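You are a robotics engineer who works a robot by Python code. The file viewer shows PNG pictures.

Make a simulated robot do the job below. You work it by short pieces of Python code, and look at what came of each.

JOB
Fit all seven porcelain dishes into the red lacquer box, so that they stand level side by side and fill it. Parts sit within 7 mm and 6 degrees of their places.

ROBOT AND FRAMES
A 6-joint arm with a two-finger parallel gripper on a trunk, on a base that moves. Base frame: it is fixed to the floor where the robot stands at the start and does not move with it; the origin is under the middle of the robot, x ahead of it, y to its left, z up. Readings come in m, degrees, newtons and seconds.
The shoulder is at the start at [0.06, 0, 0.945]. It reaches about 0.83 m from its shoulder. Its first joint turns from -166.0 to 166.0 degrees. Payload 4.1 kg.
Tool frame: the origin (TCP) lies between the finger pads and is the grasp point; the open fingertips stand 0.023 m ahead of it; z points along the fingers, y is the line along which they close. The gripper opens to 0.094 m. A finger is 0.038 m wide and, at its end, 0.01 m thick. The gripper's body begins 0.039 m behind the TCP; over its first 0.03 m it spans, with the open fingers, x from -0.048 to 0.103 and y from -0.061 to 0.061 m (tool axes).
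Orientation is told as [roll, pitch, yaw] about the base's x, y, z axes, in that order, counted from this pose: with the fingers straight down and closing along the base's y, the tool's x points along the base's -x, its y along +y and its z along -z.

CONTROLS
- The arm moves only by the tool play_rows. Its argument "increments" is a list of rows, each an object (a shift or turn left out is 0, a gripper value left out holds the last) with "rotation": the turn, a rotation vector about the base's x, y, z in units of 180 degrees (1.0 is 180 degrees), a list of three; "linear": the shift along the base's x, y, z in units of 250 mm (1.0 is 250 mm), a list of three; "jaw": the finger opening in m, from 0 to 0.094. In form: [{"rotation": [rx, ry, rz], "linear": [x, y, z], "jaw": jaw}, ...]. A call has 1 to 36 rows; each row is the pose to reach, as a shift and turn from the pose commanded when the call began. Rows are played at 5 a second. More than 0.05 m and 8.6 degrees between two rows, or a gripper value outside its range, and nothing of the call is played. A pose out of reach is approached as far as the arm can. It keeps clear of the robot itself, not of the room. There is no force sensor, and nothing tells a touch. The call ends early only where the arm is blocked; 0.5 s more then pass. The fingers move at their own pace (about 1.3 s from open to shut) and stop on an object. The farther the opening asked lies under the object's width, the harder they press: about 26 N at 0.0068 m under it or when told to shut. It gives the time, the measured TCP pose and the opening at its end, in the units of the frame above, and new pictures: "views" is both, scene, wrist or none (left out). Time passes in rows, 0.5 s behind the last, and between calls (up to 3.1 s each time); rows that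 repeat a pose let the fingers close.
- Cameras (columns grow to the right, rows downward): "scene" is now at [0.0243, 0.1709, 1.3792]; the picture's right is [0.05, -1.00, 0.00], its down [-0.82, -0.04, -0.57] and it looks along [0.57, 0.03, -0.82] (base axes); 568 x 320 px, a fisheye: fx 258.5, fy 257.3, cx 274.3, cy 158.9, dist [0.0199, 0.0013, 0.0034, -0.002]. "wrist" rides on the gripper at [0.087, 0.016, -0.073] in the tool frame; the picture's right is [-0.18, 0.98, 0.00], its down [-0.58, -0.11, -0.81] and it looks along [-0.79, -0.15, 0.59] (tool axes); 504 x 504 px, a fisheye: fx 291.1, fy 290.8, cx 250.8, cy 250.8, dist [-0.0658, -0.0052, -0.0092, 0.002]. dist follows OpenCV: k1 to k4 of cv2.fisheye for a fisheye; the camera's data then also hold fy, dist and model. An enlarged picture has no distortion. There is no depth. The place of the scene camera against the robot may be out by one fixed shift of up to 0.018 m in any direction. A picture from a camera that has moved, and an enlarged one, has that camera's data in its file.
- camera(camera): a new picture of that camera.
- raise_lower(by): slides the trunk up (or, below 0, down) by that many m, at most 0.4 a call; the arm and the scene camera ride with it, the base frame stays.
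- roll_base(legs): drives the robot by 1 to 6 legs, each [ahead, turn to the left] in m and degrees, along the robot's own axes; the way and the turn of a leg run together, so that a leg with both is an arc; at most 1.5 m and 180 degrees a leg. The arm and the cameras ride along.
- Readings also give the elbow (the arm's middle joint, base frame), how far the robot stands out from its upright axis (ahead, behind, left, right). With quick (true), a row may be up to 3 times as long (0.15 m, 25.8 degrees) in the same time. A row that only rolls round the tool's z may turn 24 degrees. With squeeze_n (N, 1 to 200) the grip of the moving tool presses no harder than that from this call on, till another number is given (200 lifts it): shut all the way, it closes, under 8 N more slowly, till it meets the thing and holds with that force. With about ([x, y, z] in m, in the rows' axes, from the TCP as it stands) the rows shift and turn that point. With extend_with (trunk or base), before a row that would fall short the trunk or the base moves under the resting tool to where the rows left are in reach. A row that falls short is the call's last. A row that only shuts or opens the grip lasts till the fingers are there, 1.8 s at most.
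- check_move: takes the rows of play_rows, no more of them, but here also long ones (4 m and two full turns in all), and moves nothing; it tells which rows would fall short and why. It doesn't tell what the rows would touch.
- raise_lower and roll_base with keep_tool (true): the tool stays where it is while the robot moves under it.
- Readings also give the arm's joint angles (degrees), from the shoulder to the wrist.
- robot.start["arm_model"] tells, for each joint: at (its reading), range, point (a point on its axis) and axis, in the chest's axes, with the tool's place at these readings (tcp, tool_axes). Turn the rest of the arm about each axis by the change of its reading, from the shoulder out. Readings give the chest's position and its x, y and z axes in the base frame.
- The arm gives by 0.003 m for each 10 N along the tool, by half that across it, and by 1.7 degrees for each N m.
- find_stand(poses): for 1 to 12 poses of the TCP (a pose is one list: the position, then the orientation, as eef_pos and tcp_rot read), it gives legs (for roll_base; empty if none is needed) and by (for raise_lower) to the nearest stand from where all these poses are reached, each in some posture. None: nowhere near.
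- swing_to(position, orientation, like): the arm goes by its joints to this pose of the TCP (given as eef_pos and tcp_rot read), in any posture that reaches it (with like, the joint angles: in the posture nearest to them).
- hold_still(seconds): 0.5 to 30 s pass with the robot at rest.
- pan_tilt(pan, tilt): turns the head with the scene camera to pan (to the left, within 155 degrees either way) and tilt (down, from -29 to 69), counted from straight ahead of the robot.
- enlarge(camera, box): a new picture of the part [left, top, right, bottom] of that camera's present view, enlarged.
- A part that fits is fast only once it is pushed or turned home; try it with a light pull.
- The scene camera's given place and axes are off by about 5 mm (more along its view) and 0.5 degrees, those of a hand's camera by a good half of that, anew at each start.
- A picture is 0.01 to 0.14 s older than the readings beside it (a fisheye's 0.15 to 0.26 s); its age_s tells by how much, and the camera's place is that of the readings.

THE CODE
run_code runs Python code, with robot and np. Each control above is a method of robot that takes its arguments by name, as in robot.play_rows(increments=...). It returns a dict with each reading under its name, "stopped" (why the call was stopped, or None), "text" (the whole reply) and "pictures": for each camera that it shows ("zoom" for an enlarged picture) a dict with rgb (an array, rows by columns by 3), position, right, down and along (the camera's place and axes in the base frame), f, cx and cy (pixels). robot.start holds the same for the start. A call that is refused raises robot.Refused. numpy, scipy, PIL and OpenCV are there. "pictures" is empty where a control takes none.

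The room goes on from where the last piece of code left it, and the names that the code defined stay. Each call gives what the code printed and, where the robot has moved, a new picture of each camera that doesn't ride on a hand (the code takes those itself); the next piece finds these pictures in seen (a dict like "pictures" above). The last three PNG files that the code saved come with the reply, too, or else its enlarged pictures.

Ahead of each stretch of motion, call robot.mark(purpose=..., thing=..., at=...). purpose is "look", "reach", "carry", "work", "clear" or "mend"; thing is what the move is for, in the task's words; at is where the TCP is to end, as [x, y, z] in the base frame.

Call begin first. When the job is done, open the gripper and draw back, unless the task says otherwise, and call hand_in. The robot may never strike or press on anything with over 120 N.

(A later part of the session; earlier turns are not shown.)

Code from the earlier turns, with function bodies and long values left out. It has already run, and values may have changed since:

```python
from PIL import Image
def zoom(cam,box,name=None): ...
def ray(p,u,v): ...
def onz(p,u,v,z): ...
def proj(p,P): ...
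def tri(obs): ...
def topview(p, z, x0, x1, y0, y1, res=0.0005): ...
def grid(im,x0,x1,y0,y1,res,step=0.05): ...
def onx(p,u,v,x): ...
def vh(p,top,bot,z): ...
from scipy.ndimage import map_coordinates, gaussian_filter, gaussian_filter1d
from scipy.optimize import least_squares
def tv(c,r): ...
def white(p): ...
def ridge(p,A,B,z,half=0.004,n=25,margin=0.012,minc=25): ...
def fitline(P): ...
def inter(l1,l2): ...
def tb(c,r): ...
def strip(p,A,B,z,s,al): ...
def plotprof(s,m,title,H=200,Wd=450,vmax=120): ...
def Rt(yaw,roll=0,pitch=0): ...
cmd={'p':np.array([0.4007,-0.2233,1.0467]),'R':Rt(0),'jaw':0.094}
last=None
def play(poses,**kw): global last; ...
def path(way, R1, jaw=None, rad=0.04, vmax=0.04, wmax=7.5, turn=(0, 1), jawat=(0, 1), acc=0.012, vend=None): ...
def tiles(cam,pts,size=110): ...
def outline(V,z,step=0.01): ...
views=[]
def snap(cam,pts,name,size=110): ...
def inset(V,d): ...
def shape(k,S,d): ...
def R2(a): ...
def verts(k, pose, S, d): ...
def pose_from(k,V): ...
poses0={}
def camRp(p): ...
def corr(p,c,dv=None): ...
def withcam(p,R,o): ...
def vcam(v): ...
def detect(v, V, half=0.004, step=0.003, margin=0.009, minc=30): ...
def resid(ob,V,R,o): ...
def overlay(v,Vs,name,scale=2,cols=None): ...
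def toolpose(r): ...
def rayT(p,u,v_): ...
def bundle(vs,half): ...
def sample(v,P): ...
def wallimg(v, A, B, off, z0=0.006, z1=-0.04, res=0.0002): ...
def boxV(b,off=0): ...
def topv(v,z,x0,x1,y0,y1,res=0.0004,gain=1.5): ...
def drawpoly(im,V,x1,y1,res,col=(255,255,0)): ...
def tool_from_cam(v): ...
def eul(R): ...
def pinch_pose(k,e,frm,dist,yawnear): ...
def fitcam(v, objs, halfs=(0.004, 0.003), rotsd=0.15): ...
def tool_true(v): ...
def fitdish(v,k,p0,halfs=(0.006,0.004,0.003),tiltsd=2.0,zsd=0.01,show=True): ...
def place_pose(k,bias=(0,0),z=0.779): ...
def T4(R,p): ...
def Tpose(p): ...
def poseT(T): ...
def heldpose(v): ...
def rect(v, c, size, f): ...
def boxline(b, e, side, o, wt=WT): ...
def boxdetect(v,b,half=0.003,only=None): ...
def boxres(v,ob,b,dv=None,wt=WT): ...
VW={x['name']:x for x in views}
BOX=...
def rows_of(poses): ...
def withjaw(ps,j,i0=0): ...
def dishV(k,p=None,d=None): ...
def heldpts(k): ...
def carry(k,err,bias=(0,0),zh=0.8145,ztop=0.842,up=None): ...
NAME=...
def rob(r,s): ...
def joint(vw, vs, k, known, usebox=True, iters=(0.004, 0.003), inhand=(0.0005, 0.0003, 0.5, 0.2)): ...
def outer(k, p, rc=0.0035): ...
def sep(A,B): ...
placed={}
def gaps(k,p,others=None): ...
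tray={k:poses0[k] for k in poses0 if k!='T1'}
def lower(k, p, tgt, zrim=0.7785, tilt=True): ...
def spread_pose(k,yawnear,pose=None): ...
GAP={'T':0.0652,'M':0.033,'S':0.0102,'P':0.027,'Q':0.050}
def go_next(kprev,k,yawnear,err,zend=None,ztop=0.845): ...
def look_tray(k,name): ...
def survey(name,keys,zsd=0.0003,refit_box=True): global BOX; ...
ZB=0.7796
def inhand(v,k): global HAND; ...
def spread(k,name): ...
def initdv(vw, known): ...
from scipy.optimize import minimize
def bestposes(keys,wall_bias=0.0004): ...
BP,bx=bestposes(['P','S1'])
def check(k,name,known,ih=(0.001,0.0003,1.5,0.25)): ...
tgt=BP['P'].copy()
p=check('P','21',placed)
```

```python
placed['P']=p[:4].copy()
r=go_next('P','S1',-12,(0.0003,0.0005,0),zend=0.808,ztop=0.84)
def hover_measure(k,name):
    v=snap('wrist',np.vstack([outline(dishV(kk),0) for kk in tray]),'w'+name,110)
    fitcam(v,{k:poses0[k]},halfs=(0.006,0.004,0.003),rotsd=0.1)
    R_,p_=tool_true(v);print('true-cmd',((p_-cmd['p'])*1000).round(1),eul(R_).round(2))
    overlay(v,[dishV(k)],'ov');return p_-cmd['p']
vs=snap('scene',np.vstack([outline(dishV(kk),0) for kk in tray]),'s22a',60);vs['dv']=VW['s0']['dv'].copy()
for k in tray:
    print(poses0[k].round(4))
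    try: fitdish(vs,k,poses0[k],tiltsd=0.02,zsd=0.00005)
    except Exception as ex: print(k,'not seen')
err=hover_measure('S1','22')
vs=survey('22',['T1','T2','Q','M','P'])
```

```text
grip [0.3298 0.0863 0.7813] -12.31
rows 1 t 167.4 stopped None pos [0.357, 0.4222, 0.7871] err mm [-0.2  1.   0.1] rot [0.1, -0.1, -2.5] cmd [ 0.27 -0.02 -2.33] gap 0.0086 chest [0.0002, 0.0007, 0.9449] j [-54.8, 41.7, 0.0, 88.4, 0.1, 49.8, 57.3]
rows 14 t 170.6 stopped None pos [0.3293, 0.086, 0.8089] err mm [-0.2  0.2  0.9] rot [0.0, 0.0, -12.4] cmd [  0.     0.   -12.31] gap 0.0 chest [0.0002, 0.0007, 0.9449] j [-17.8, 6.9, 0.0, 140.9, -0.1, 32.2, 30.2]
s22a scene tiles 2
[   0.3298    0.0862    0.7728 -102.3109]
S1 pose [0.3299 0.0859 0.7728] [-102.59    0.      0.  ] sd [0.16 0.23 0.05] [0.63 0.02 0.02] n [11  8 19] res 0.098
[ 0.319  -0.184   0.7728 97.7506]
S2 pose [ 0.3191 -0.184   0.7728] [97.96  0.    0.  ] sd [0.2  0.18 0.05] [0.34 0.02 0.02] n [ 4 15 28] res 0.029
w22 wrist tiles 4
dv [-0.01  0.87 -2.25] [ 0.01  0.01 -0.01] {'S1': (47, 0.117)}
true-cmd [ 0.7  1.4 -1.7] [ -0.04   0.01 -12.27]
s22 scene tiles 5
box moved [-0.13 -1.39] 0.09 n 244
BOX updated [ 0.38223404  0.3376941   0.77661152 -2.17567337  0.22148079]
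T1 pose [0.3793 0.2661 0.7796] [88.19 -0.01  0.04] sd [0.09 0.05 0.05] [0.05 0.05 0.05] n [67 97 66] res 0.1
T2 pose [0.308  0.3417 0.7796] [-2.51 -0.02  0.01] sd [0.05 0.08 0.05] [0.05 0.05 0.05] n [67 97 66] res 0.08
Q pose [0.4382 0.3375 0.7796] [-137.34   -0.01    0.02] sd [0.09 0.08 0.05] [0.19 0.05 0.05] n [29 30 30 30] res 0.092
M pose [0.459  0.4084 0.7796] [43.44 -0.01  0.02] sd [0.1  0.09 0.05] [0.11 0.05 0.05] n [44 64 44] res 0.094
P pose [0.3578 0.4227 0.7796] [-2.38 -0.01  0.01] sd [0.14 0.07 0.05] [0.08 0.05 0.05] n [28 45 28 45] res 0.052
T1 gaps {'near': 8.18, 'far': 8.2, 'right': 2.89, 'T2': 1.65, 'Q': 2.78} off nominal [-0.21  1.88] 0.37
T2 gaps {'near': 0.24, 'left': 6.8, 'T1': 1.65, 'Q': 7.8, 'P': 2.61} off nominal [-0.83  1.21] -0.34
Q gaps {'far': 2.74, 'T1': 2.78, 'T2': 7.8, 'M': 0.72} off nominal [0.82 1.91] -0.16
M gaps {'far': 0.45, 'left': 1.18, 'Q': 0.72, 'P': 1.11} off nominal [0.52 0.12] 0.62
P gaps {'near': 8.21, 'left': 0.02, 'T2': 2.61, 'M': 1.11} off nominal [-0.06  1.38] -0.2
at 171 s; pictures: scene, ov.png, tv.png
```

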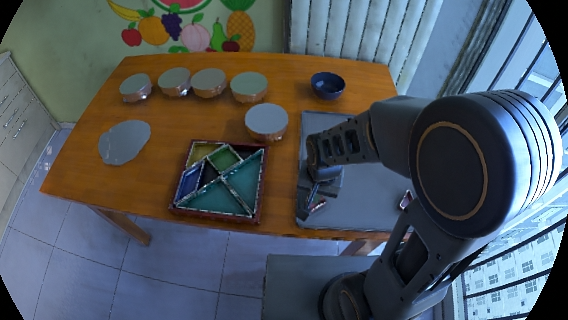

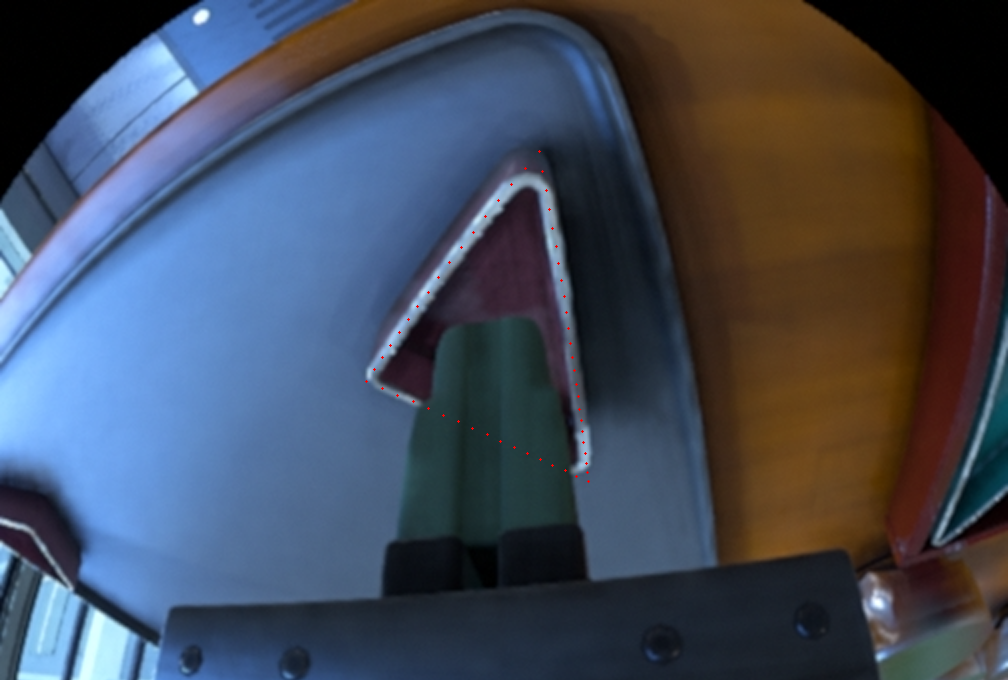

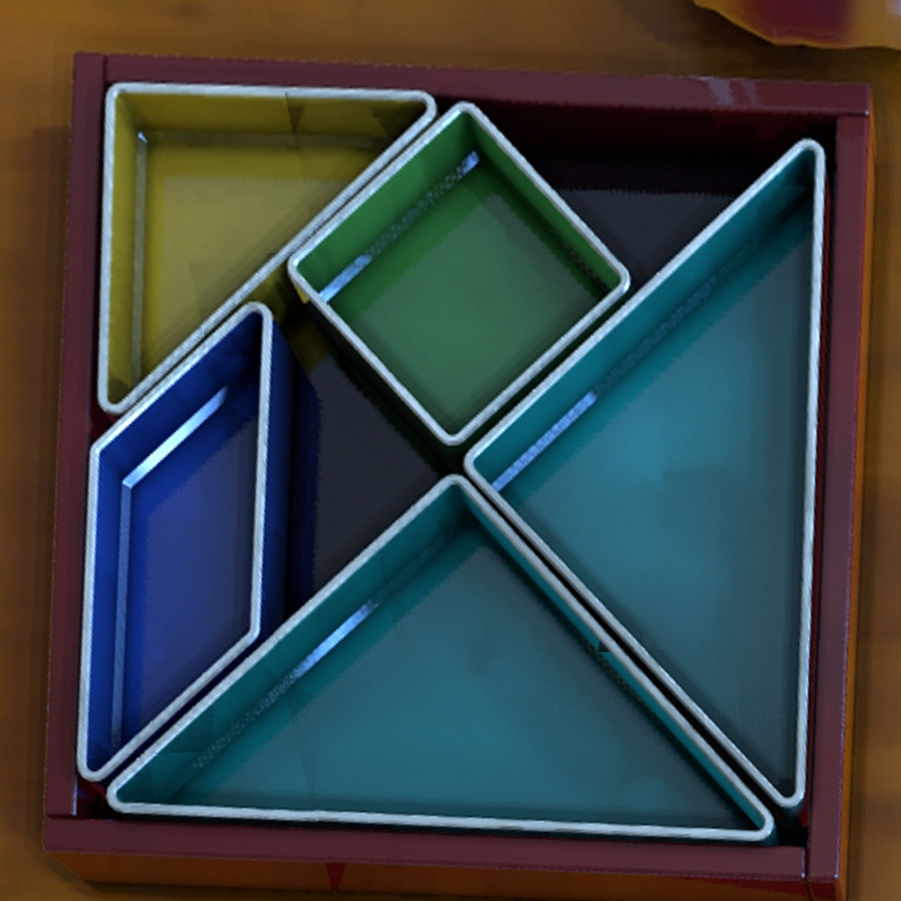

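```python
BOX=np.array([0.38236,0.33908,0.77661,-2.26392,0.22148]);BOX0=BOX.copy()
def survey(name,keys):
    vs=snap('scene',np.vstack([outline(boxV(BOX,0.005),0)]+[outline(dishV(k,placed[k]),0) for k in keys]),'s'+name,70)
    vs['dv']=VW['s0']['dv'].copy()
    ob=boxdetect(vs,BOX,half=0.0025,only=[(0,1),(1,1),(2,1),(3,1)]);r=boxres(vs,ob,BOX,None,0.01016)
    print('box outer edges (start: -0.03,1.49,-0.19,0.78)',[float(np.round(1000*np.median(r[ob[:,0]==e]),2)) if (ob[:,0]==e).any() else None for e in range(4)])
    for k in keys:
        p0=placed[k].copy();p0[2]=ZB;placed[k]=fitdish(vs,k,p0,halfs=(0.0022,0.0019,0.0019),tiltsd=0.05,zsd=0.00005)[:4]
    for k in keys: print(k,'gaps',gaps(k,placed[k]),'off nominal',((placed[k][:2]-place_pose(k)[:2])@R2(BOX[3])*1000).round(2),round((placed[k][3]-place_pose(k)[3]+45)%90-45,2))
    Image.fromarray(topv(vs,ZB,0.25,0.52,0.205,0.475,res=0.0003,gain=1.2)).save('tv.png');return vs
vs=survey('22b',['T1','T2','Q','M','P'])
gp,gy=spread_pose('S1',-12);g2=gp-np.array([0.0005,0.001,-0.0005])
robot.mark(purpose='reach',thing=NAME['S1'],at=gp.round(4).tolist())
r=play(path([g2],Rt(gy),vmax=0.012,acc=0.006))
pT=spread('S1','23')
```

```text
s22b scene tiles 5
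box outer edges (start: -0.03,1.49,-0.19,0.78) [-0.03, 1.45, -0.22, 0.86]
T1 pose [0.3793 0.2661 0.7796] [88.19 -0.01  0.04] sd [0.09 0.05 0.05] [0.05 0.05 0.05] n [67 97 66] res 0.102
T2 pose [0.308  0.3417 0.7796] [-2.51 -0.02  0.01] sd [0.05 0.08 0.05] [0.05 0.05 0.05] n [67 97 66] res 0.081
Q pose [0.4382 0.3375 0.7796] [-137.34   -0.01    0.02] sd [0.09 0.08 0.05] [0.19 0.05 0.05] n [29 30 30 30] res 0.093
M pose [0.459  0.4084 0.7796] [43.44 -0.01  0.02] sd [0.1  0.09 0.05] [0.11 0.05 0.05] n [44 64 44] res 0.098
P pose [0.3578 0.4227 0.7796] [-2.38 -0.01  0.01] sd [0.15 0.07 0.05] [0.08 0.05 0.05] n [28 45 28 45] res 0.052
T1 gaps {'near': 8.27, 'far': 8.11, 'right': 1.35, 'T2': 1.65, 'Q': 2.77} off nominal [-0.17  0.49] 0.45
T2 gaps {'near': 0.32, 'right': 8.03, 'left': 8.35, 'T1': 1.65, 'Q': 7.8, 'P': 2.62} off nominal [-0.9 -0.3] -0.25
Q gaps {'far': 2.81, 'T1': 2.77, 'T2': 7.8, 'M': 0.72} off nominal [0.75 0.61] -0.08
M gaps {'far': 0.54, 'left': 2.41, 'Q': 0.72, 'P': 1.11} off nominal [ 0.34 -1.15] 0.71
P gaps {'near': 7.97, 'left': 1.56, 'T2': 2.62, 'M': 1.11} off nominal [-0.26 -0.06] -0.11
rows 5 t 171.9 stopped None pos [0.3287, 0.0862, 0.7816] err mm [-0.6  0.9 -0.2] rot [0.0, 0.0, -12.4] cmd [  0.     0.   -12.31] gap 0.0 chest [0.0002, 0.0007, 0.9449] j [-17.9, 11.8, 0.0, 141.5, -0.1, 26.7, 30.4]
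rows 1 t 177.1 stopped None pos [0.3286, 0.0862, 0.7815] err mm [-0.7  0.9 -0.3] rot [0.0, 0.0, -12.4] cmd [  0.     0.   -12.31] gap 0.0096 chest [0.0002, 0.0007, 0.9449] j [-17.9, 11.8, 0.0, 141.5, -0.1, 26.7, 30.4]
w23 wrist tiles 4
true-cmd [ 0.   0.8 -0.1] [ -0.04   0.09 -12.32]
S1 pose [0.3296 0.0844 0.774 ] [-103.36   -0.01   -0.02] sd [0.54 0.43 0.71] [0.53 0.15 0.15] n [ 4 12  7] res 0.228
was [   0.3298    0.0862    0.7728 -102.3109]
inner wall in tool [[-0.0, -0.0331, 0.0077], [-0.0472, 0.0124, 0.0076], [0.0455, 0.014, 0.0078]]
at 178 s; pictures: scene, tv.png, ov.png
```

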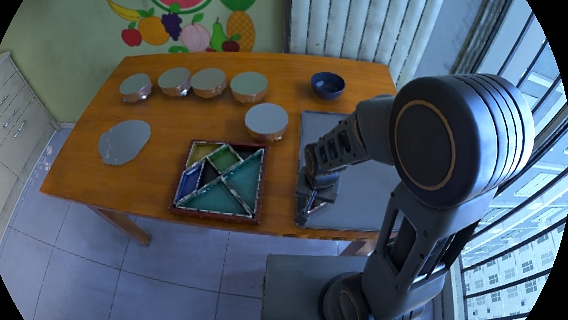

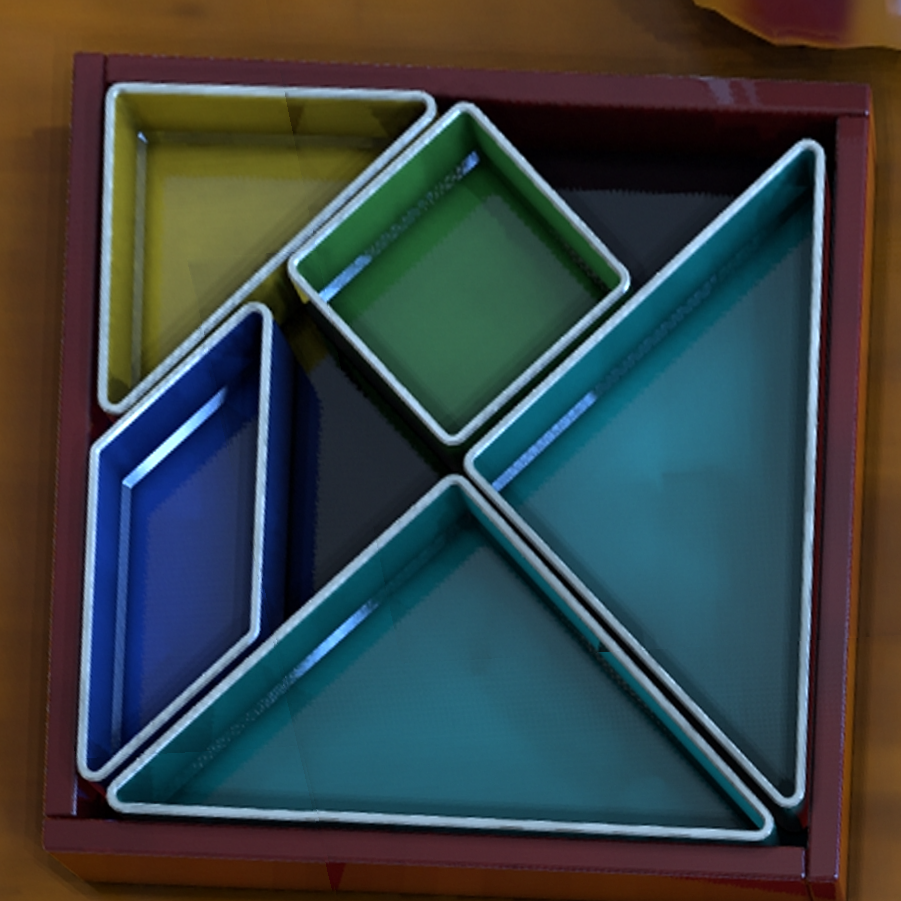

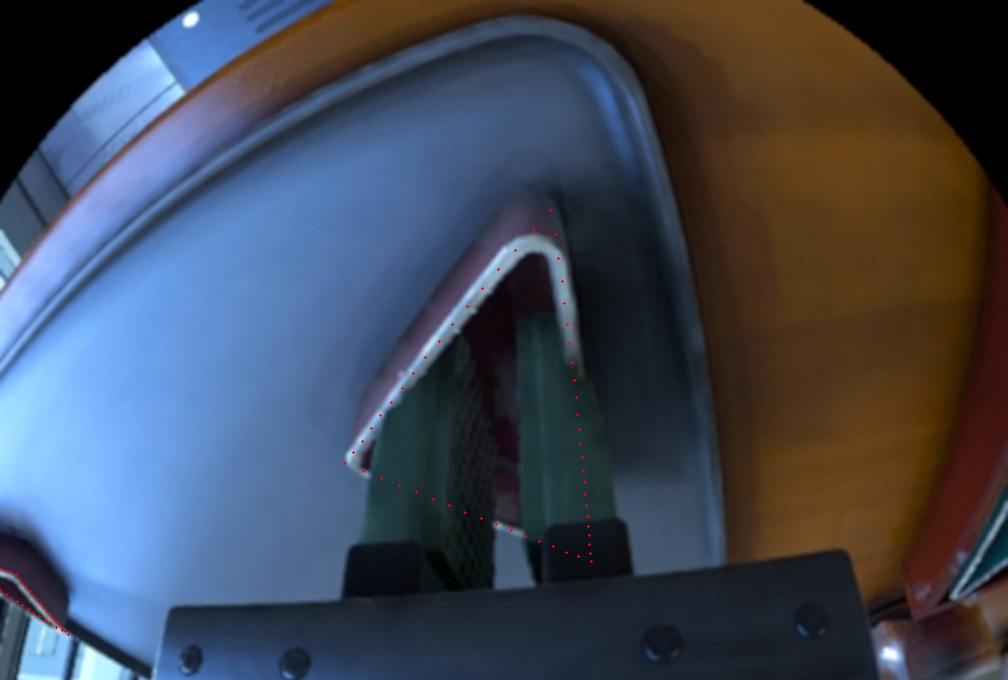

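```python
BP,bx=bestposes(['S1'])
tray.pop('S1',None)
r=carry('S1',(0.0,0.0013),bias=bx[:2]/1000,zh=0.8165,ztop=0.84)
p=check('S1','24',placed);print('target',BP['S1'])
vw,vs=views[-2],views[-1]
im1=topv(vw,p[2],0.31,0.45,0.32,0.42,res=0.0002,gain=1.2);im2=topv(vs,p[2],0.31,0.45,0.32,0.42,res=0.0002,gain=1.2)
for im in (im1,im2): drawpoly(im,dishV('S1',p),0.45,0.42,0.0002,(255,0,0))
Image.fromarray(np.hstack([im1,im2])).save('tv.png')
```

```text
S1 [-0.57 -0.23 -0.11] {'T1': 5.39, 'T2': 2.56, 'Q': 2.56, 'M': 8.76, 'P': 2.38}
target [0.3827 0.3771 0.7867] [-0.03  0.12 -1.22]
rows 14 t 183.7 stopped None pos [0.382, 0.3756, 0.8153] err mm [-0.7 -0.2 -1.2] rot [0.2, -0.1, -1.4] cmd [ 0.    0.   -1.22] gap 0.0102 chest [0.0002, 0.0007, 0.9449] j [-49.3, 35.6, 0.0, 93.8, 0.1, 50.5, 50.6]
w24 wrist tiles 13
s24 scene tiles 4
n/res [(430, 0.06), (76, 0.22), (15, 0.09), (340, 0.09), (104, 1.29), (31, 0.09)] [['T1', 'T2', 'Q', 'M', 'P'], ['T1', 'T2', 'Q', 'M', 'P']]
dvw [-0.29  0.48 -0.73] [ 0.06  0.01 -0.04] dvs [-0.32  0.01  0.23] [-0.01 -0.02  0.06]
tool true-cmd [ 0.4  0.5 -2. ] [ 0.28 -0.05 -1.33] sd [0.11 0.16 0.12]
S1 [0.3831 0.3754 0.8068] [-91.99   0.31  -0.23] sd [0.33 0.28 0.28] [0.46 0.25 0.25] slip [-0.54  0.62  0.05] [ 0.38 -0.   -0.05]
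gaps {'T1': 5.22, 'T2': 2.07, 'Q': 2.43, 'M': 8.82, 'P': 2.25}
target [  0.38323236   0.37558694   0.779      -92.37792422]
at 188 s; pictures: scene, ov.png, tv.png
```

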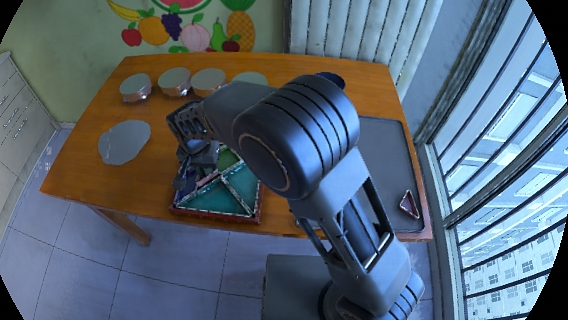

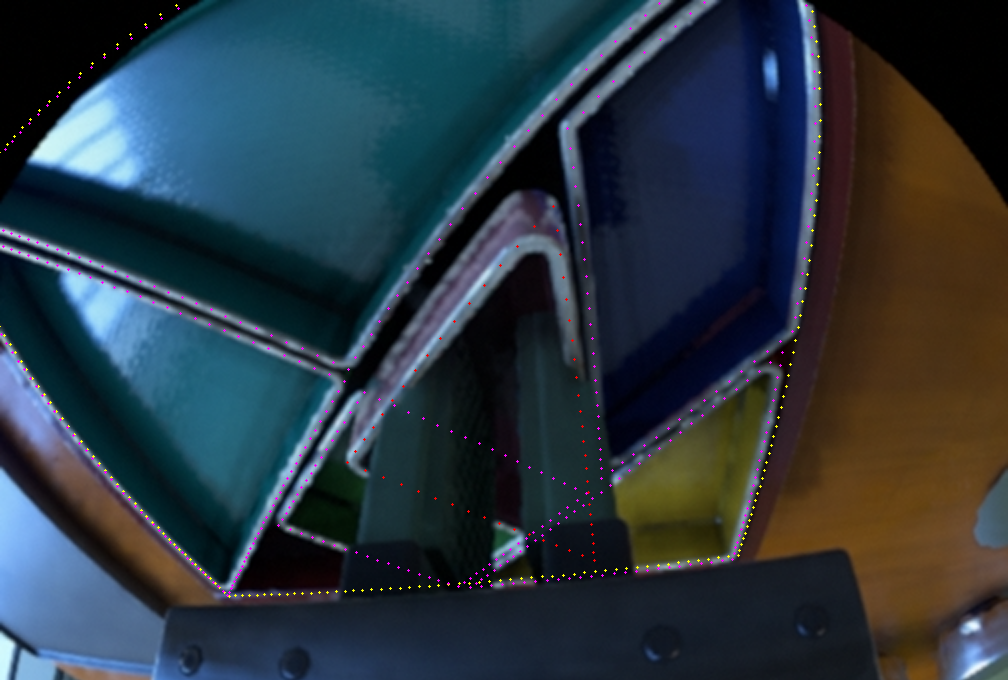

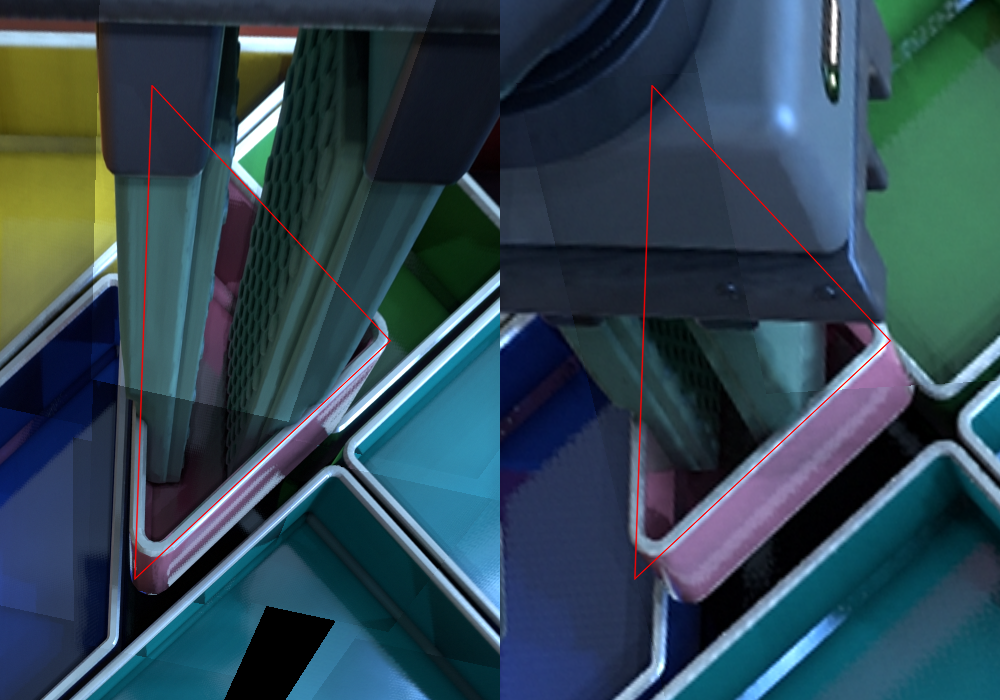

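```python
tgt=BP['S1'].copy();tgt[:2]-=[0.0005,0.0005]
r=lower('S1',p,tgt,zrim=0.7783)
p=check('S1','25',placed);print(BP['S1'])
```

```text
shift mm [ -0.33  -0.28 -28.52] rot [-0.31  0.22 -1.61]
rows 7 t 189.9 stopped None pos [0.3835, 0.376, 0.7877] err mm [ 1.1  0.4 -0.3] rot [-0.3, 0.4, -1.4] cmd [-0.31  0.22 -1.61] gap 0.0103 chest [0.0002, 0.0007, 0.9449] j [-49.3, 39.0, 0.0, 93.4, 0.1, 48.2, 50.7]
w25 wrist tiles 13
s25 scene tiles 4
n/res [(277, 0.06), (42, 1.03), (27, 0.16), (298, 0.08), (101, 0.98), (37, 0.13)] [['T1', 'T2', 'Q', 'M', 'P'], ['T1', 'T2', 'Q', 'P']]
dvw [ 0.64  0.98 -0.46] [ 0.04 -0.01  0.11] dvs [-0.13  0.07  0.05] [-0.01 -0.01  0.05]
tool true-cmd [ 1.1  2.2 -1.1] [-0.3   0.4  -1.33] sd [0.14 0.16 0.13]
S1 [0.3838 0.3766 0.7794] [-92.46  -0.27   0.25] sd [0.29 0.22 0.26] [0.35 0.25 0.23] slip [-0.1   0.4   0.19] [-0.1  -0.01 -0.03]
gaps {'T1': 6.43, 'T2': 3.73, 'Q': 2.84, 'M': 7.67, 'P': 1.29}
[  0.38323236   0.37558694   0.779      -92.37792422]
at 194 s; pictures: scene, ov.png
```

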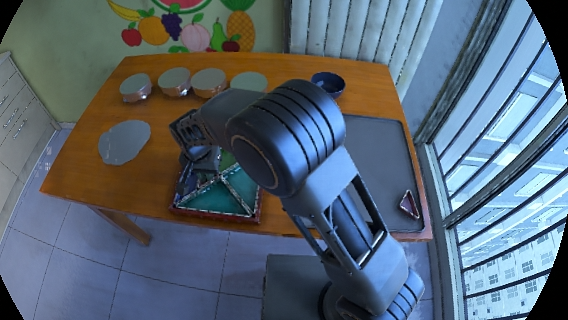

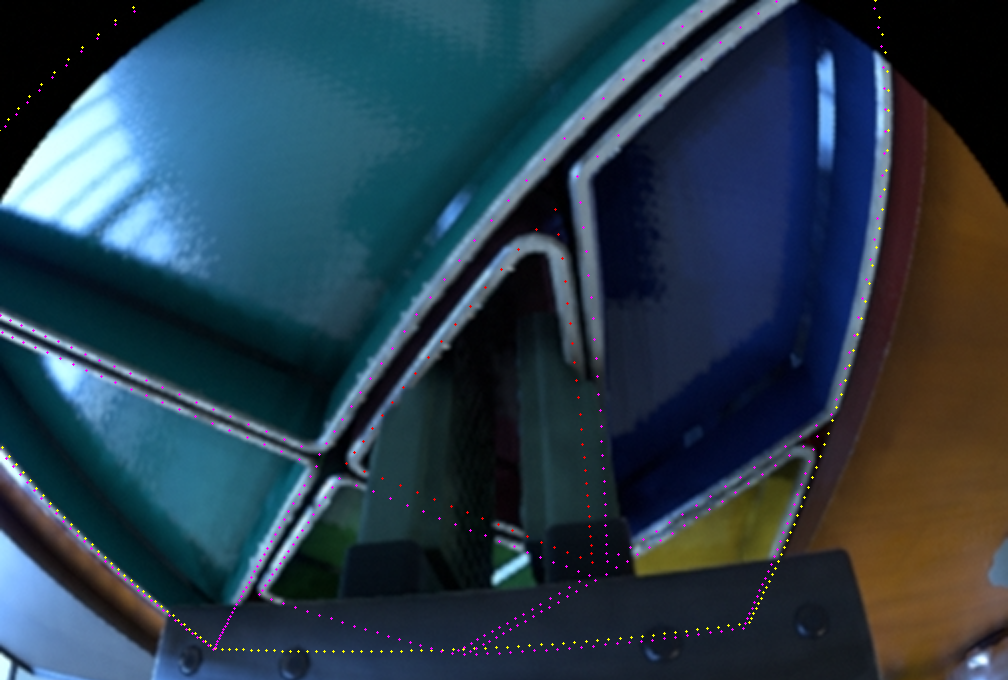

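```python
placed['S1']=p[:4].copy()
r=go_next('S1','S2',8,(0.0,0.0,0),zend=0.808,ztop=0.84)
err=hover_measure('S2','26')
vs=survey('26',['T1','T2','Q','M','P','S1'])
# height of the bowl beside the box, from two views
ims=[]
for z in (0.803,0.811,0.819):
    row=[]
    for nm in ('s0','w14','w1'):
        vv=VW[nm] if nm in VW else [x for x in views if x['name']==nm][0]
        im=topview(withcam(vv['base'],*vcam(vv)),z,0.48,0.66,0.14,0.32,res=0.0006)
        a=np.radians(np.arange(0,360,5));drawpoly(im,np.c_[0.568+0.063*np.cos(a),0.227+0.063*np.sin(a)],0.66,0.32,0.0006,(255,0,0));row.append(im[:300,:300])
    ims.append(np.hstack(row))
Image.fromarray(np.vstack(ims)).save('a.png')
```

```text
grip [ 0.319  -0.1841  0.7813] 7.75
rows 1 t 195.0 stopped None pos [0.3835, 0.3762, 0.7876] err mm [ 1.1  0.6 -0.4] rot [-0.3, 0.4, -1.4] cmd [-0.31  0.22 -1.61] gap 0.0007 chest [0.0002, 0.0007, 0.9449] j [-49.3, 39.0, 0.0, 93.3, 0.1, 48.2, 50.7]
rows 20 t 199.4 stopped None pos [0.32, -0.1831, 0.8071] err mm [ 1.   1.  -0.9] rot [0.0, -0.1, 7.7] cmd [0.   0.   7.75] gap 0.0007 chest [0.0002, 0.0006, 0.9449] j [35.1, 11.6, 0.0, 134.4, 0.1, 33.8, -42.9]
w26 wrist tiles 3
dv [ 0.42 -0.04 -1.33] [0. 0. 0.] {'S2': (33, 0.024)}
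true-cmd [ 1.2  0.8 -2. ] [-0.03  0.    7.8 ]
s26 scene tiles 5
box outer edges (start: -0.03,1.49,-0.19,0.78) [0.02, 1.36, -0.26, 0.9]
T1 pose [0.3792 0.2662 0.7796] [88.2  -0.01  0.04] sd [0.09 0.05 0.05] [0.05 0.05 0.05] n [67 97 66] res 0.113
T2 pose [0.308  0.3417 0.7796] [-2.53 -0.02  0.01] sd [0.05 0.08 0.05] [0.05 0.05 0.05] n [67 97 66] res 0.08
Q pose [0.4381 0.3374 0.7796] [-137.42    0.      0.01] sd [0.09 0.09 0.05] [0.19 0.05 0.05] n [29 30 30 30] res 0.105
M pose [0.4589 0.4084 0.7796] [43.43 -0.01  0.02] sd [0.1  0.09 0.05] [0.11 0.05 0.05] n [45 64 44] res 0.09
P pose [0.3577 0.4228 0.7796] [-2.37 -0.01  0.01] sd [0.16 0.07 0.05] [0.09 0.05 0.05] n [28 45 28 45] res 0.087
S1 pose [0.3839 0.3765 0.7796] [-91.35  -0.01   0.01] sd [0.14 0.08 0.05] [0.19 0.05 0.05] n [28 42 27] res 0.126
T1 gaps {'near': 8.22, 'far': 8.17, 'right': 1.34, 'T2': 1.56, 'Q': 2.62, 'S1': 6.35} off nominal [-0.24  0.5 ] 0.47
T2 gaps {'near': 0.24, 'right': 8.0, 'left': 8.38, 'T1': 1.56, 'Q': 7.73, 'P': 2.56, 'S1': 2.96} off nominal [-0.93 -0.34] -0.27
Q gaps {'far': 2.92, 'T1': 2.62, 'T2': 7.73, 'M': 0.75, 'S1': 2.4} off nominal [0.64 0.51] -0.15
M gaps {'far': 0.65, 'left': 2.41, 'Q': 0.75, 'P': 1.11, 'S1': 7.23} off nominal [ 0.24 -1.15] 0.7
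P gaps {'near': 7.84, 'left': 1.53, 'T2': 2.56, 'M': 1.11, 'S1': 0.73} off nominal [-0.4  -0.01] -0.1
S1 gaps {'T1': 6.35, 'T2': 2.96, 'Q': 2.4, 'M': 7.23, 'P': 0.73} off nominal [0.02 0.7 ] 0.91
at 199 s; pictures: scene, ov.png, tv.png, a.png
```

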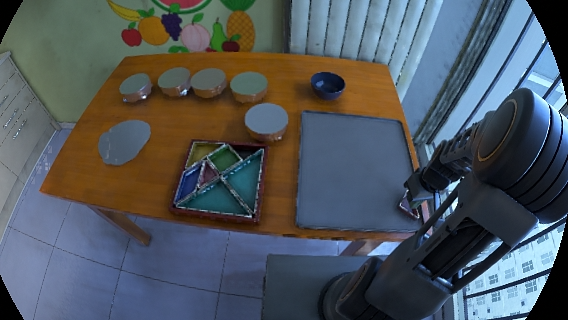

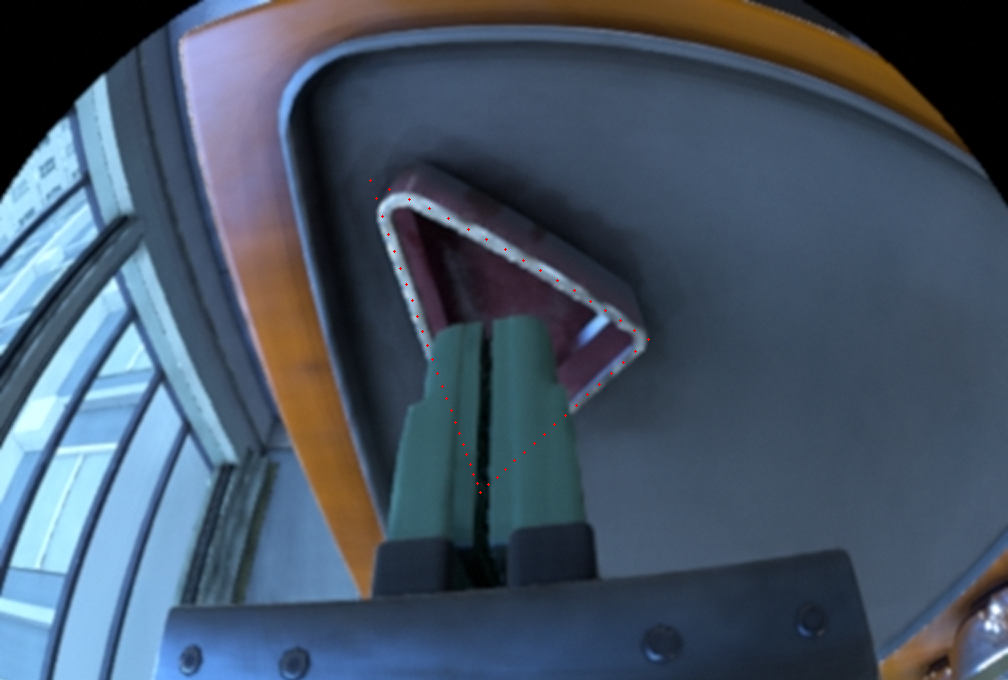

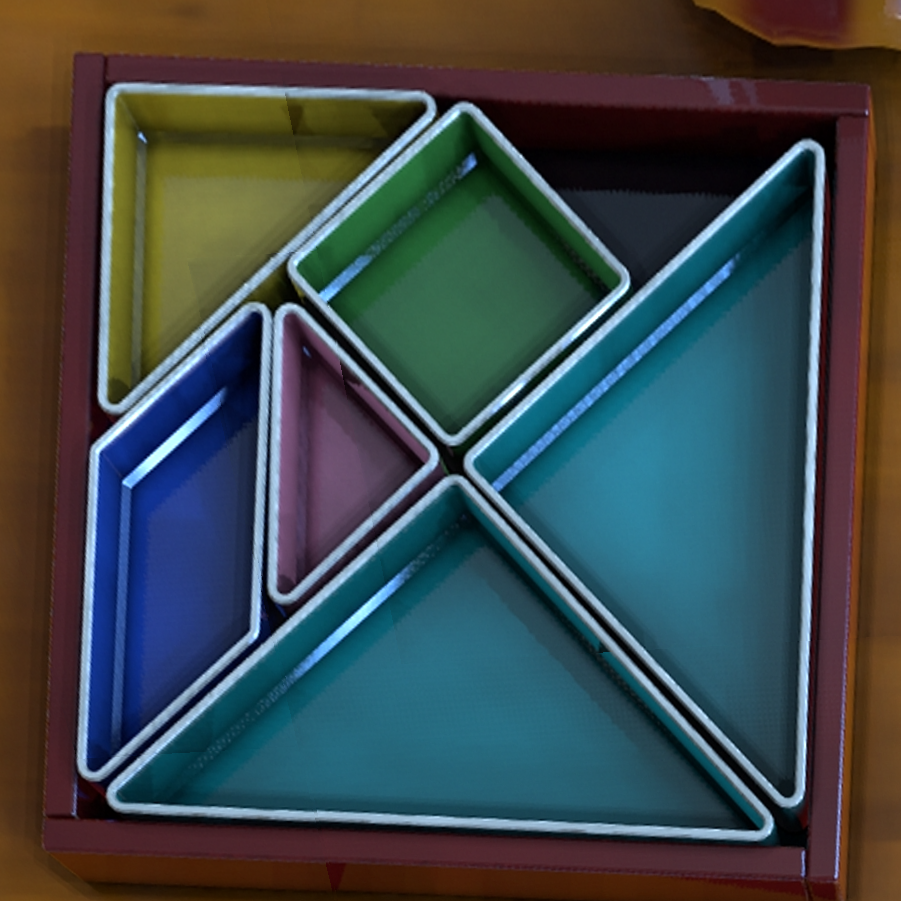

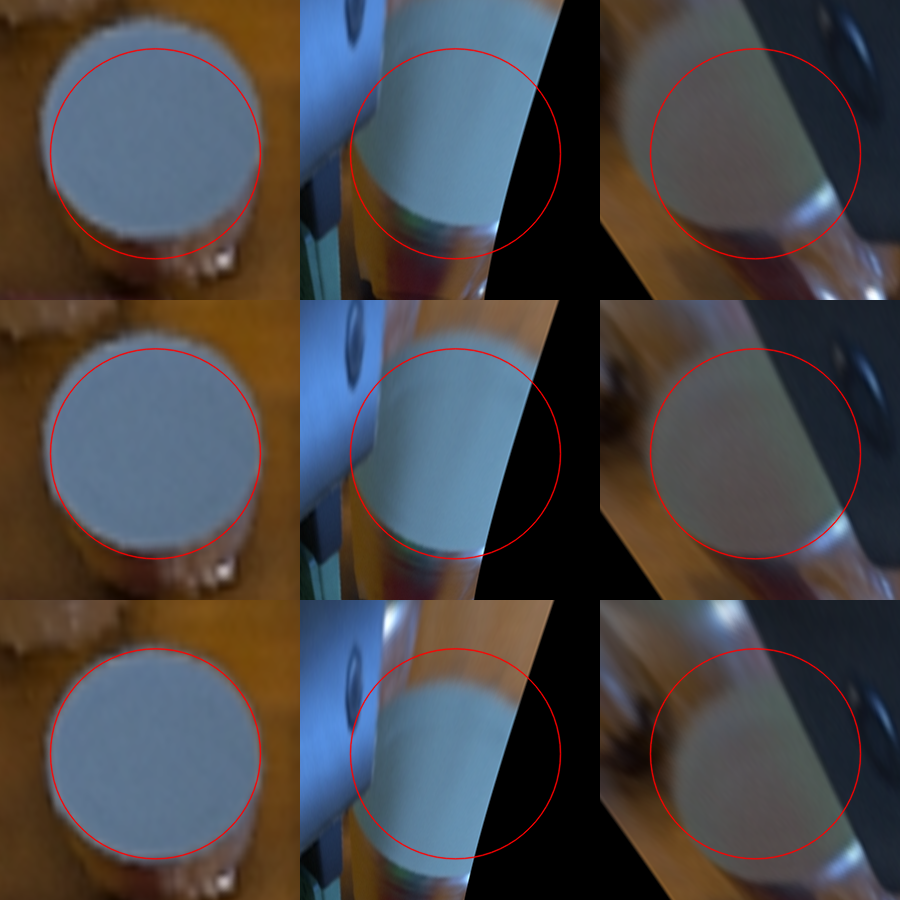

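```python
gp,gy=spread_pose('S2',8);g2=gp-np.array([0.001,0.0009,-0.0012])
robot.mark(purpose='reach',thing=NAME['S2'],at=gp.round(4).tolist())
r=play(path([g2],Rt(gy),vmax=0.012,acc=0.006))
pT=spread('S2','27')
BP,bx=bestposes(['S2'],wall_bias=0.0)
```

```text
rows 5 t 200.7 stopped None pos [0.3183, -0.183, 0.7808] err mm [ 0.3  2.  -1.7] rot [0.1, -0.1, 7.7] cmd [0.   0.   7.75] gap 0.0007 chest [0.0003, 0.0005, 0.9449] j [35.4, 16.1, 0.0, 134.8, 0.1, 29.0, -43.1]
rows 1 t 205.9 stopped None pos [0.3183, -0.1829, 0.7809] err mm [ 0.3  2.1 -1.6] rot [0.0, -0.1, 7.7] cmd [0.   0.   7.75] gap 0.0095 chest [0.0002, 0.0006, 0.9449] j [35.4, 16.0, 0.0, 134.8, 0.1, 29.0, -43.2]
w27 wrist tiles 3
true-cmd [ 0.1  1.  -1. ] [-0.    0.02  7.74]
S2 pose [ 0.3196 -0.1833  0.7733] [97.53  0.01  0.01] sd [0.97 0.45 0.9 ] [0.41 0.15 0.15] n [23  2 10] res 0.034
was [ 0.319  -0.184   0.7728 97.7506]
inner wall in tool [[-0.0017, 0.0321, 0.0083], [0.0448, -0.0141, 0.0083], [-0.0479, -0.0145, 0.0083]]
S2 [0.06 0.55 0.  ] {'far': 1.58, 'right': 8.74, 'T1': 1.75, 'Q': 1.75}
at 207 s; pictures: scene, ov.png
```

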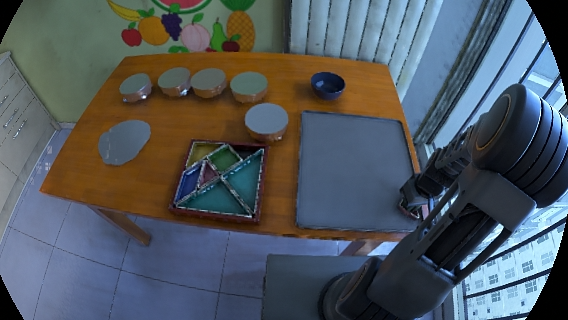

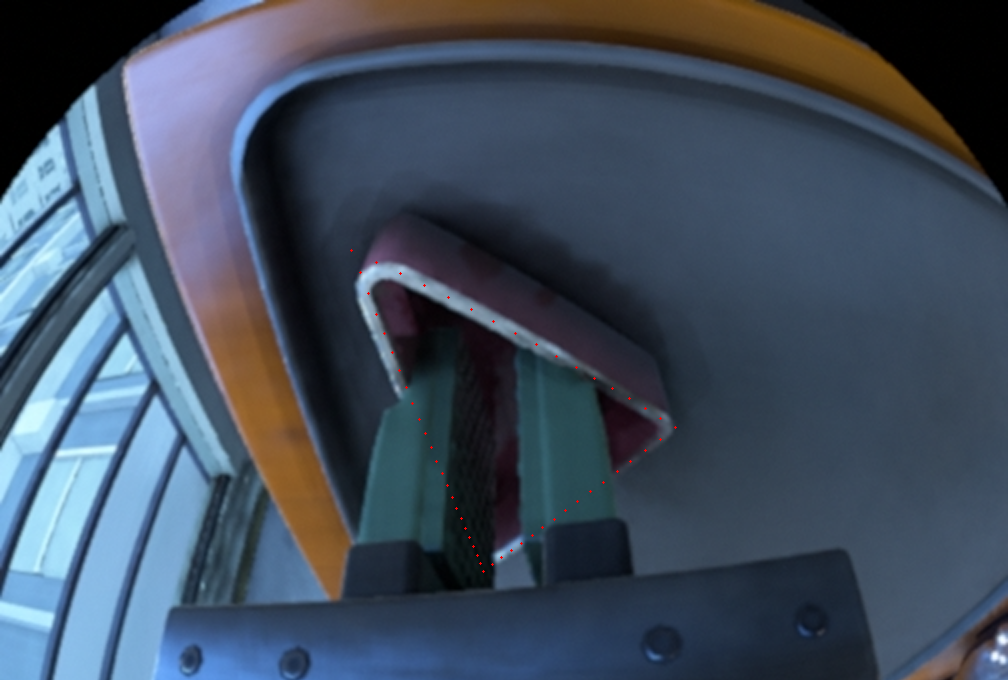

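```python
tray.pop('S2',None)
r=carry('S2',(0.0005,0.0006),bias=bx[:2]/1000,zh=0.817,ztop=0.845)
p=check('S2','28',placed);print('target',BP['S2'])
vw,vs=views[-2],views[-1]
def pair(k,p,x0,x1,y0,y1,res=0.00015):
    ims=[topv(x,p[2],x0,x1,y0,y1,res=res,gain=1.3) for x in (views[-2],views[-1])]
    for im in ims: drawpoly(im,dishV(k,p),x1,y1,res,(255,0,0))
    Image.fromarray(np.vstack(ims)).save('tv.png')
pair('S2',p,0.425,0.505,0.215,0.345)
```

```text
target [0.4724 0.2793 0.7873] [-0.01  0.02 87.94]
rows 20 t 213.4 stopped None pos [0.4719, 0.2778, 0.8166] err mm [-0.  -0.9 -0.4] rot [-0.1, -0.2, 87.9] cmd [ 0.    0.   87.94] gap 0.0099 chest [0.0003, 0.0008, 0.9449] j [-34.0, 35.9, 0.0, 93.1, 0.0, 50.9, -53.9]
w28 wrist tiles 12
s28 scene tiles 4
n/res [(402, 0.07), (45, 0.08), (15, 0.14), (637, 0.12), (167, 0.88), (30, 0.09)] [['T1', 'T2', 'Q', 'M', 'P', 'S1'], ['T1', 'T2', 'Q', 'M', 'P', 'S1']]
dvw [-0.04  0.03 -0.52] [-0.02  0.05  0.03] dvs [-0.26  0.32 -0.22] [-0.04 -0.03  0.05]
tool true-cmd [ 1.1 -0.7 -0.9] [-0.03  0.01 87.97] sd [0.2  0.12 0.2 ]
S2 [0.4732 0.2777 0.8078] [177.9    0.01  -0.07] sd [0.35 0.29 0.31] [0.56 0.25 0.25] slip [ 0.53 -1.94  0.  ] [ 0.14  0.01 -0.05]
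gaps {'far': 0.16, 'right': 5.58, 'T1': 0.52, 'Q': 4.81}
target [  0.47205086   0.28092744   0.779      177.73608   ]
at 217 s; pictures: scene, ov.png, tv.png
```

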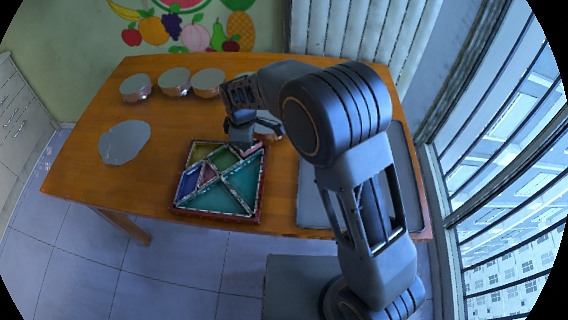

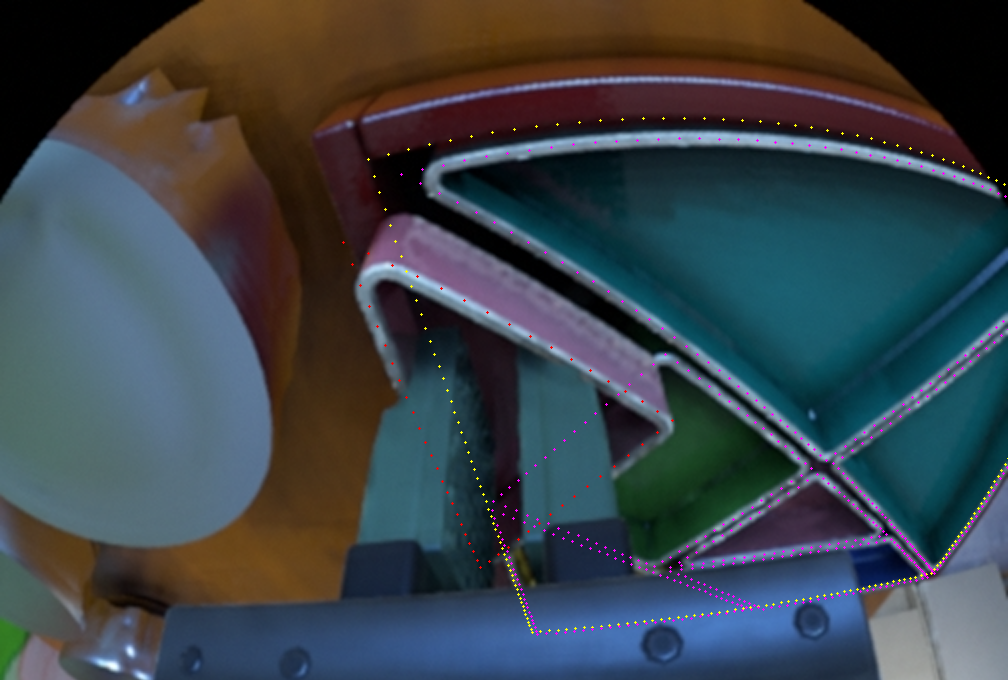

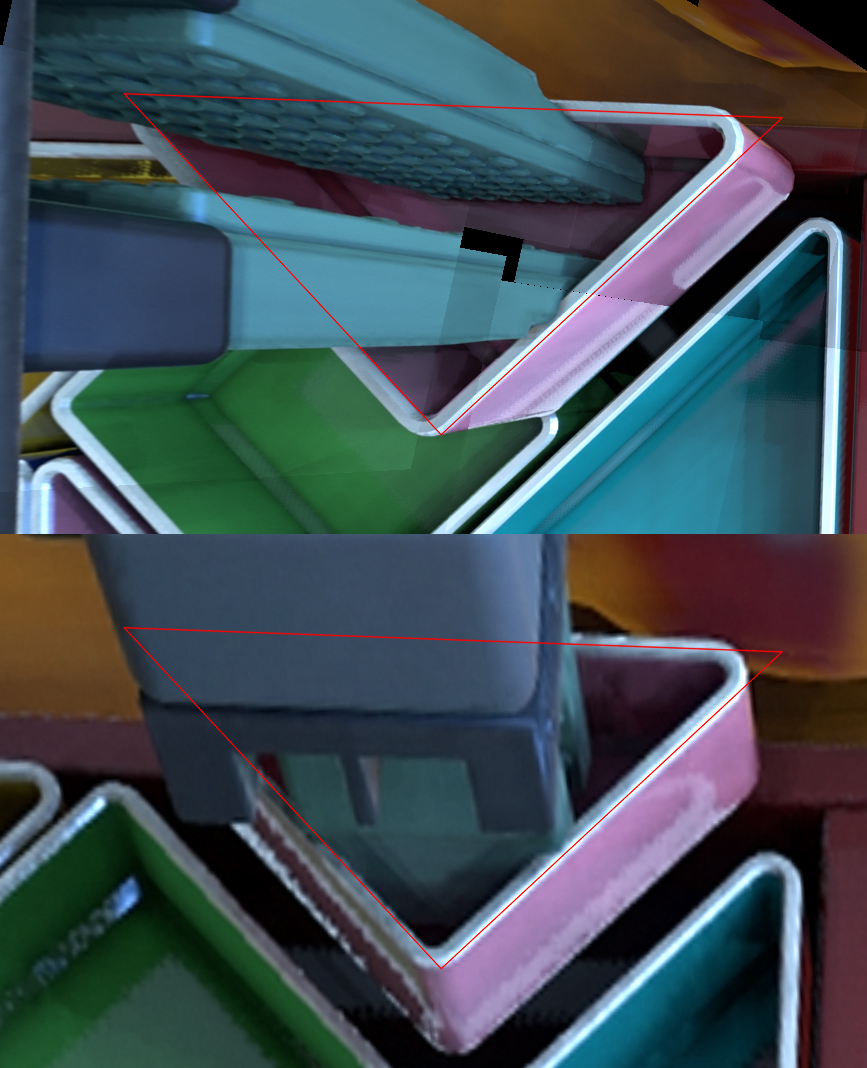

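```python
def white(p):
    if '_w2' not in p:
        c=p['rgb'].astype(float);p['_w']=gaussian_filter(np.clip(np.minimum(c[...,1],c[...,0]*1.15)-3*np.maximum(c[...,0]-c[...,1],0),20,255),0.7);p['_w2']=1
    return p['_w']
vw,vs=views[-2],views[-1]
p1=p.copy();p1[1]+=0.002
for h in (0.003,0.0025):
    obs=[detect(x,dishV('S2',p1),half=h,step=0.0015,margin=0.006,minc=25) for x in (vw,vs)]
    so=least_squares(lambda x:np.r_[np.concatenate([rob(resid(o,dishV('S2',np.r_[x,p[4:]]),*vcam(v_)),0.00025) for o,v_ in zip(obs,(vw,vs))]),(x[2]-p[2])/0.0005],p1[:4],x_scale=[1e-3]*3+[.3]);p1[:4]=so.x
print(p1.round(4),[np.bincount(o[:,0].astype(int)) for o in obs],[np.round(1000*np.median(np.abs(resid(o,dishV('S2',p1),*vcam(v_)))),2) for o,v_ in zip(obs,(vw,vs))],gaps('S2',p1))
pair('S2',p1,0.425,0.505,0.215,0.345)
```

```text
[  0.4726   0.2787   0.808  178.6405   0.0144  -0.0697] [array([36, 16, 15]), array([39, 16, 12])] [np.float64(0.25), np.float64(0.16)] {'far': 0.27, 'right': 6.77, 'T1': 0.79, 'Q': 3.1}
at 217 s; pictures: tv.png
```

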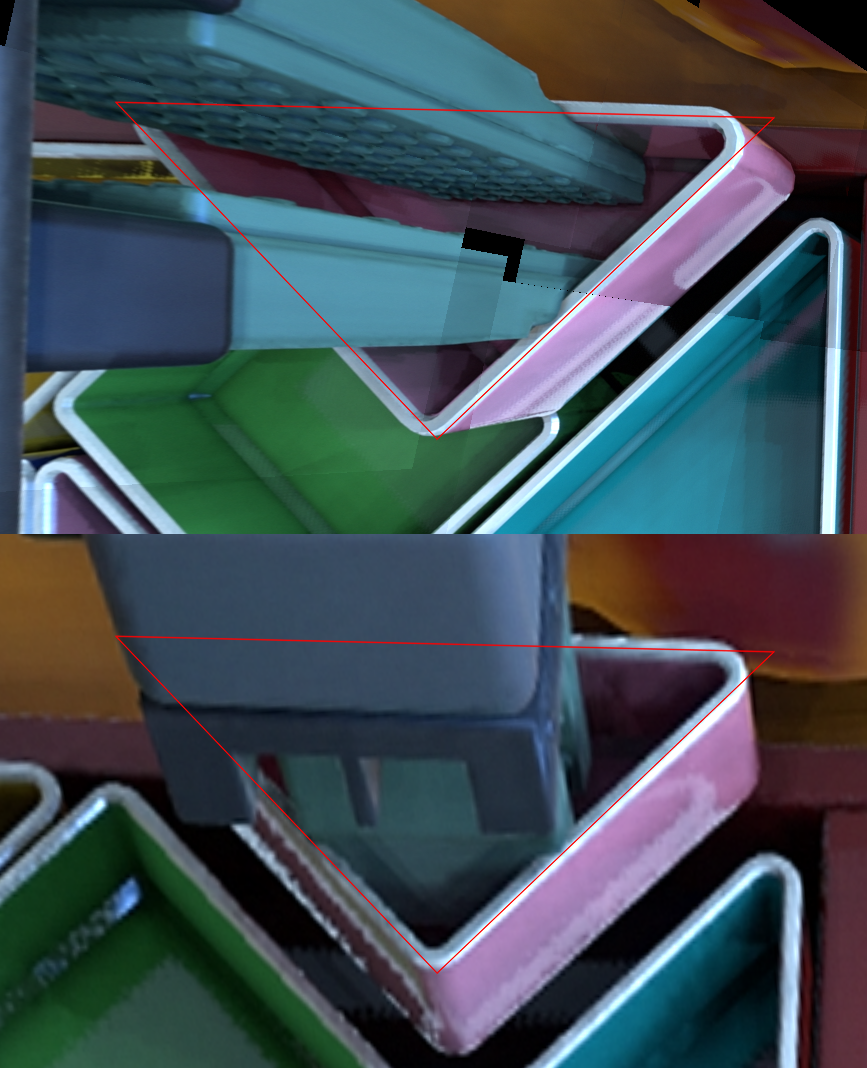

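```python
V=dishV('S2',p1);s=np.linspace(-0.005,0.005,101);rows=[]
rng={0:(0.010,0.030),1:(0.012,0.03),2:(0.055,0.064)}
for e in range(3):
    A=V[e];B=V[(e+1)%3];L=np.linalg.norm(B-A);t=(B-A)/L;nr=np.cross(t,[0,0,1.]);r_=[]
    for v_ in (vw,vs):
        al=np.linspace(*rng[e],20) if e else np.linspace(0.04,0.06,20)
        P=A+al[:,None,None]*t+s[None,:,None]*nr
        r_.append(plotprof(s,np.nanmean(sample(v_,P.reshape(-1,3)).reshape(20,101,3),0),'%s edge %d (outward +)'%(v_['cam'],e),vmax=255))
    rows.append(np.hstack(r_))
Image.fromarray(np.vstack(rows)).save('prof.png');print(V.round(4))
im=topv(vw,p1[2],0.445,0.495,0.225,0.30,res=0.00008,gain=1.0);drawpoly(im,V,0.495,0.30,0.00008,(255,0,0));Image.fromarray(im).save('tv.png')
```

```text
[[0.4392 0.2795 0.808 ]
 [0.4874 0.229  0.808 ]
 [0.4897 0.3277 0.808 ]]
at 217 s; pictures: prof.png, tv.png
```

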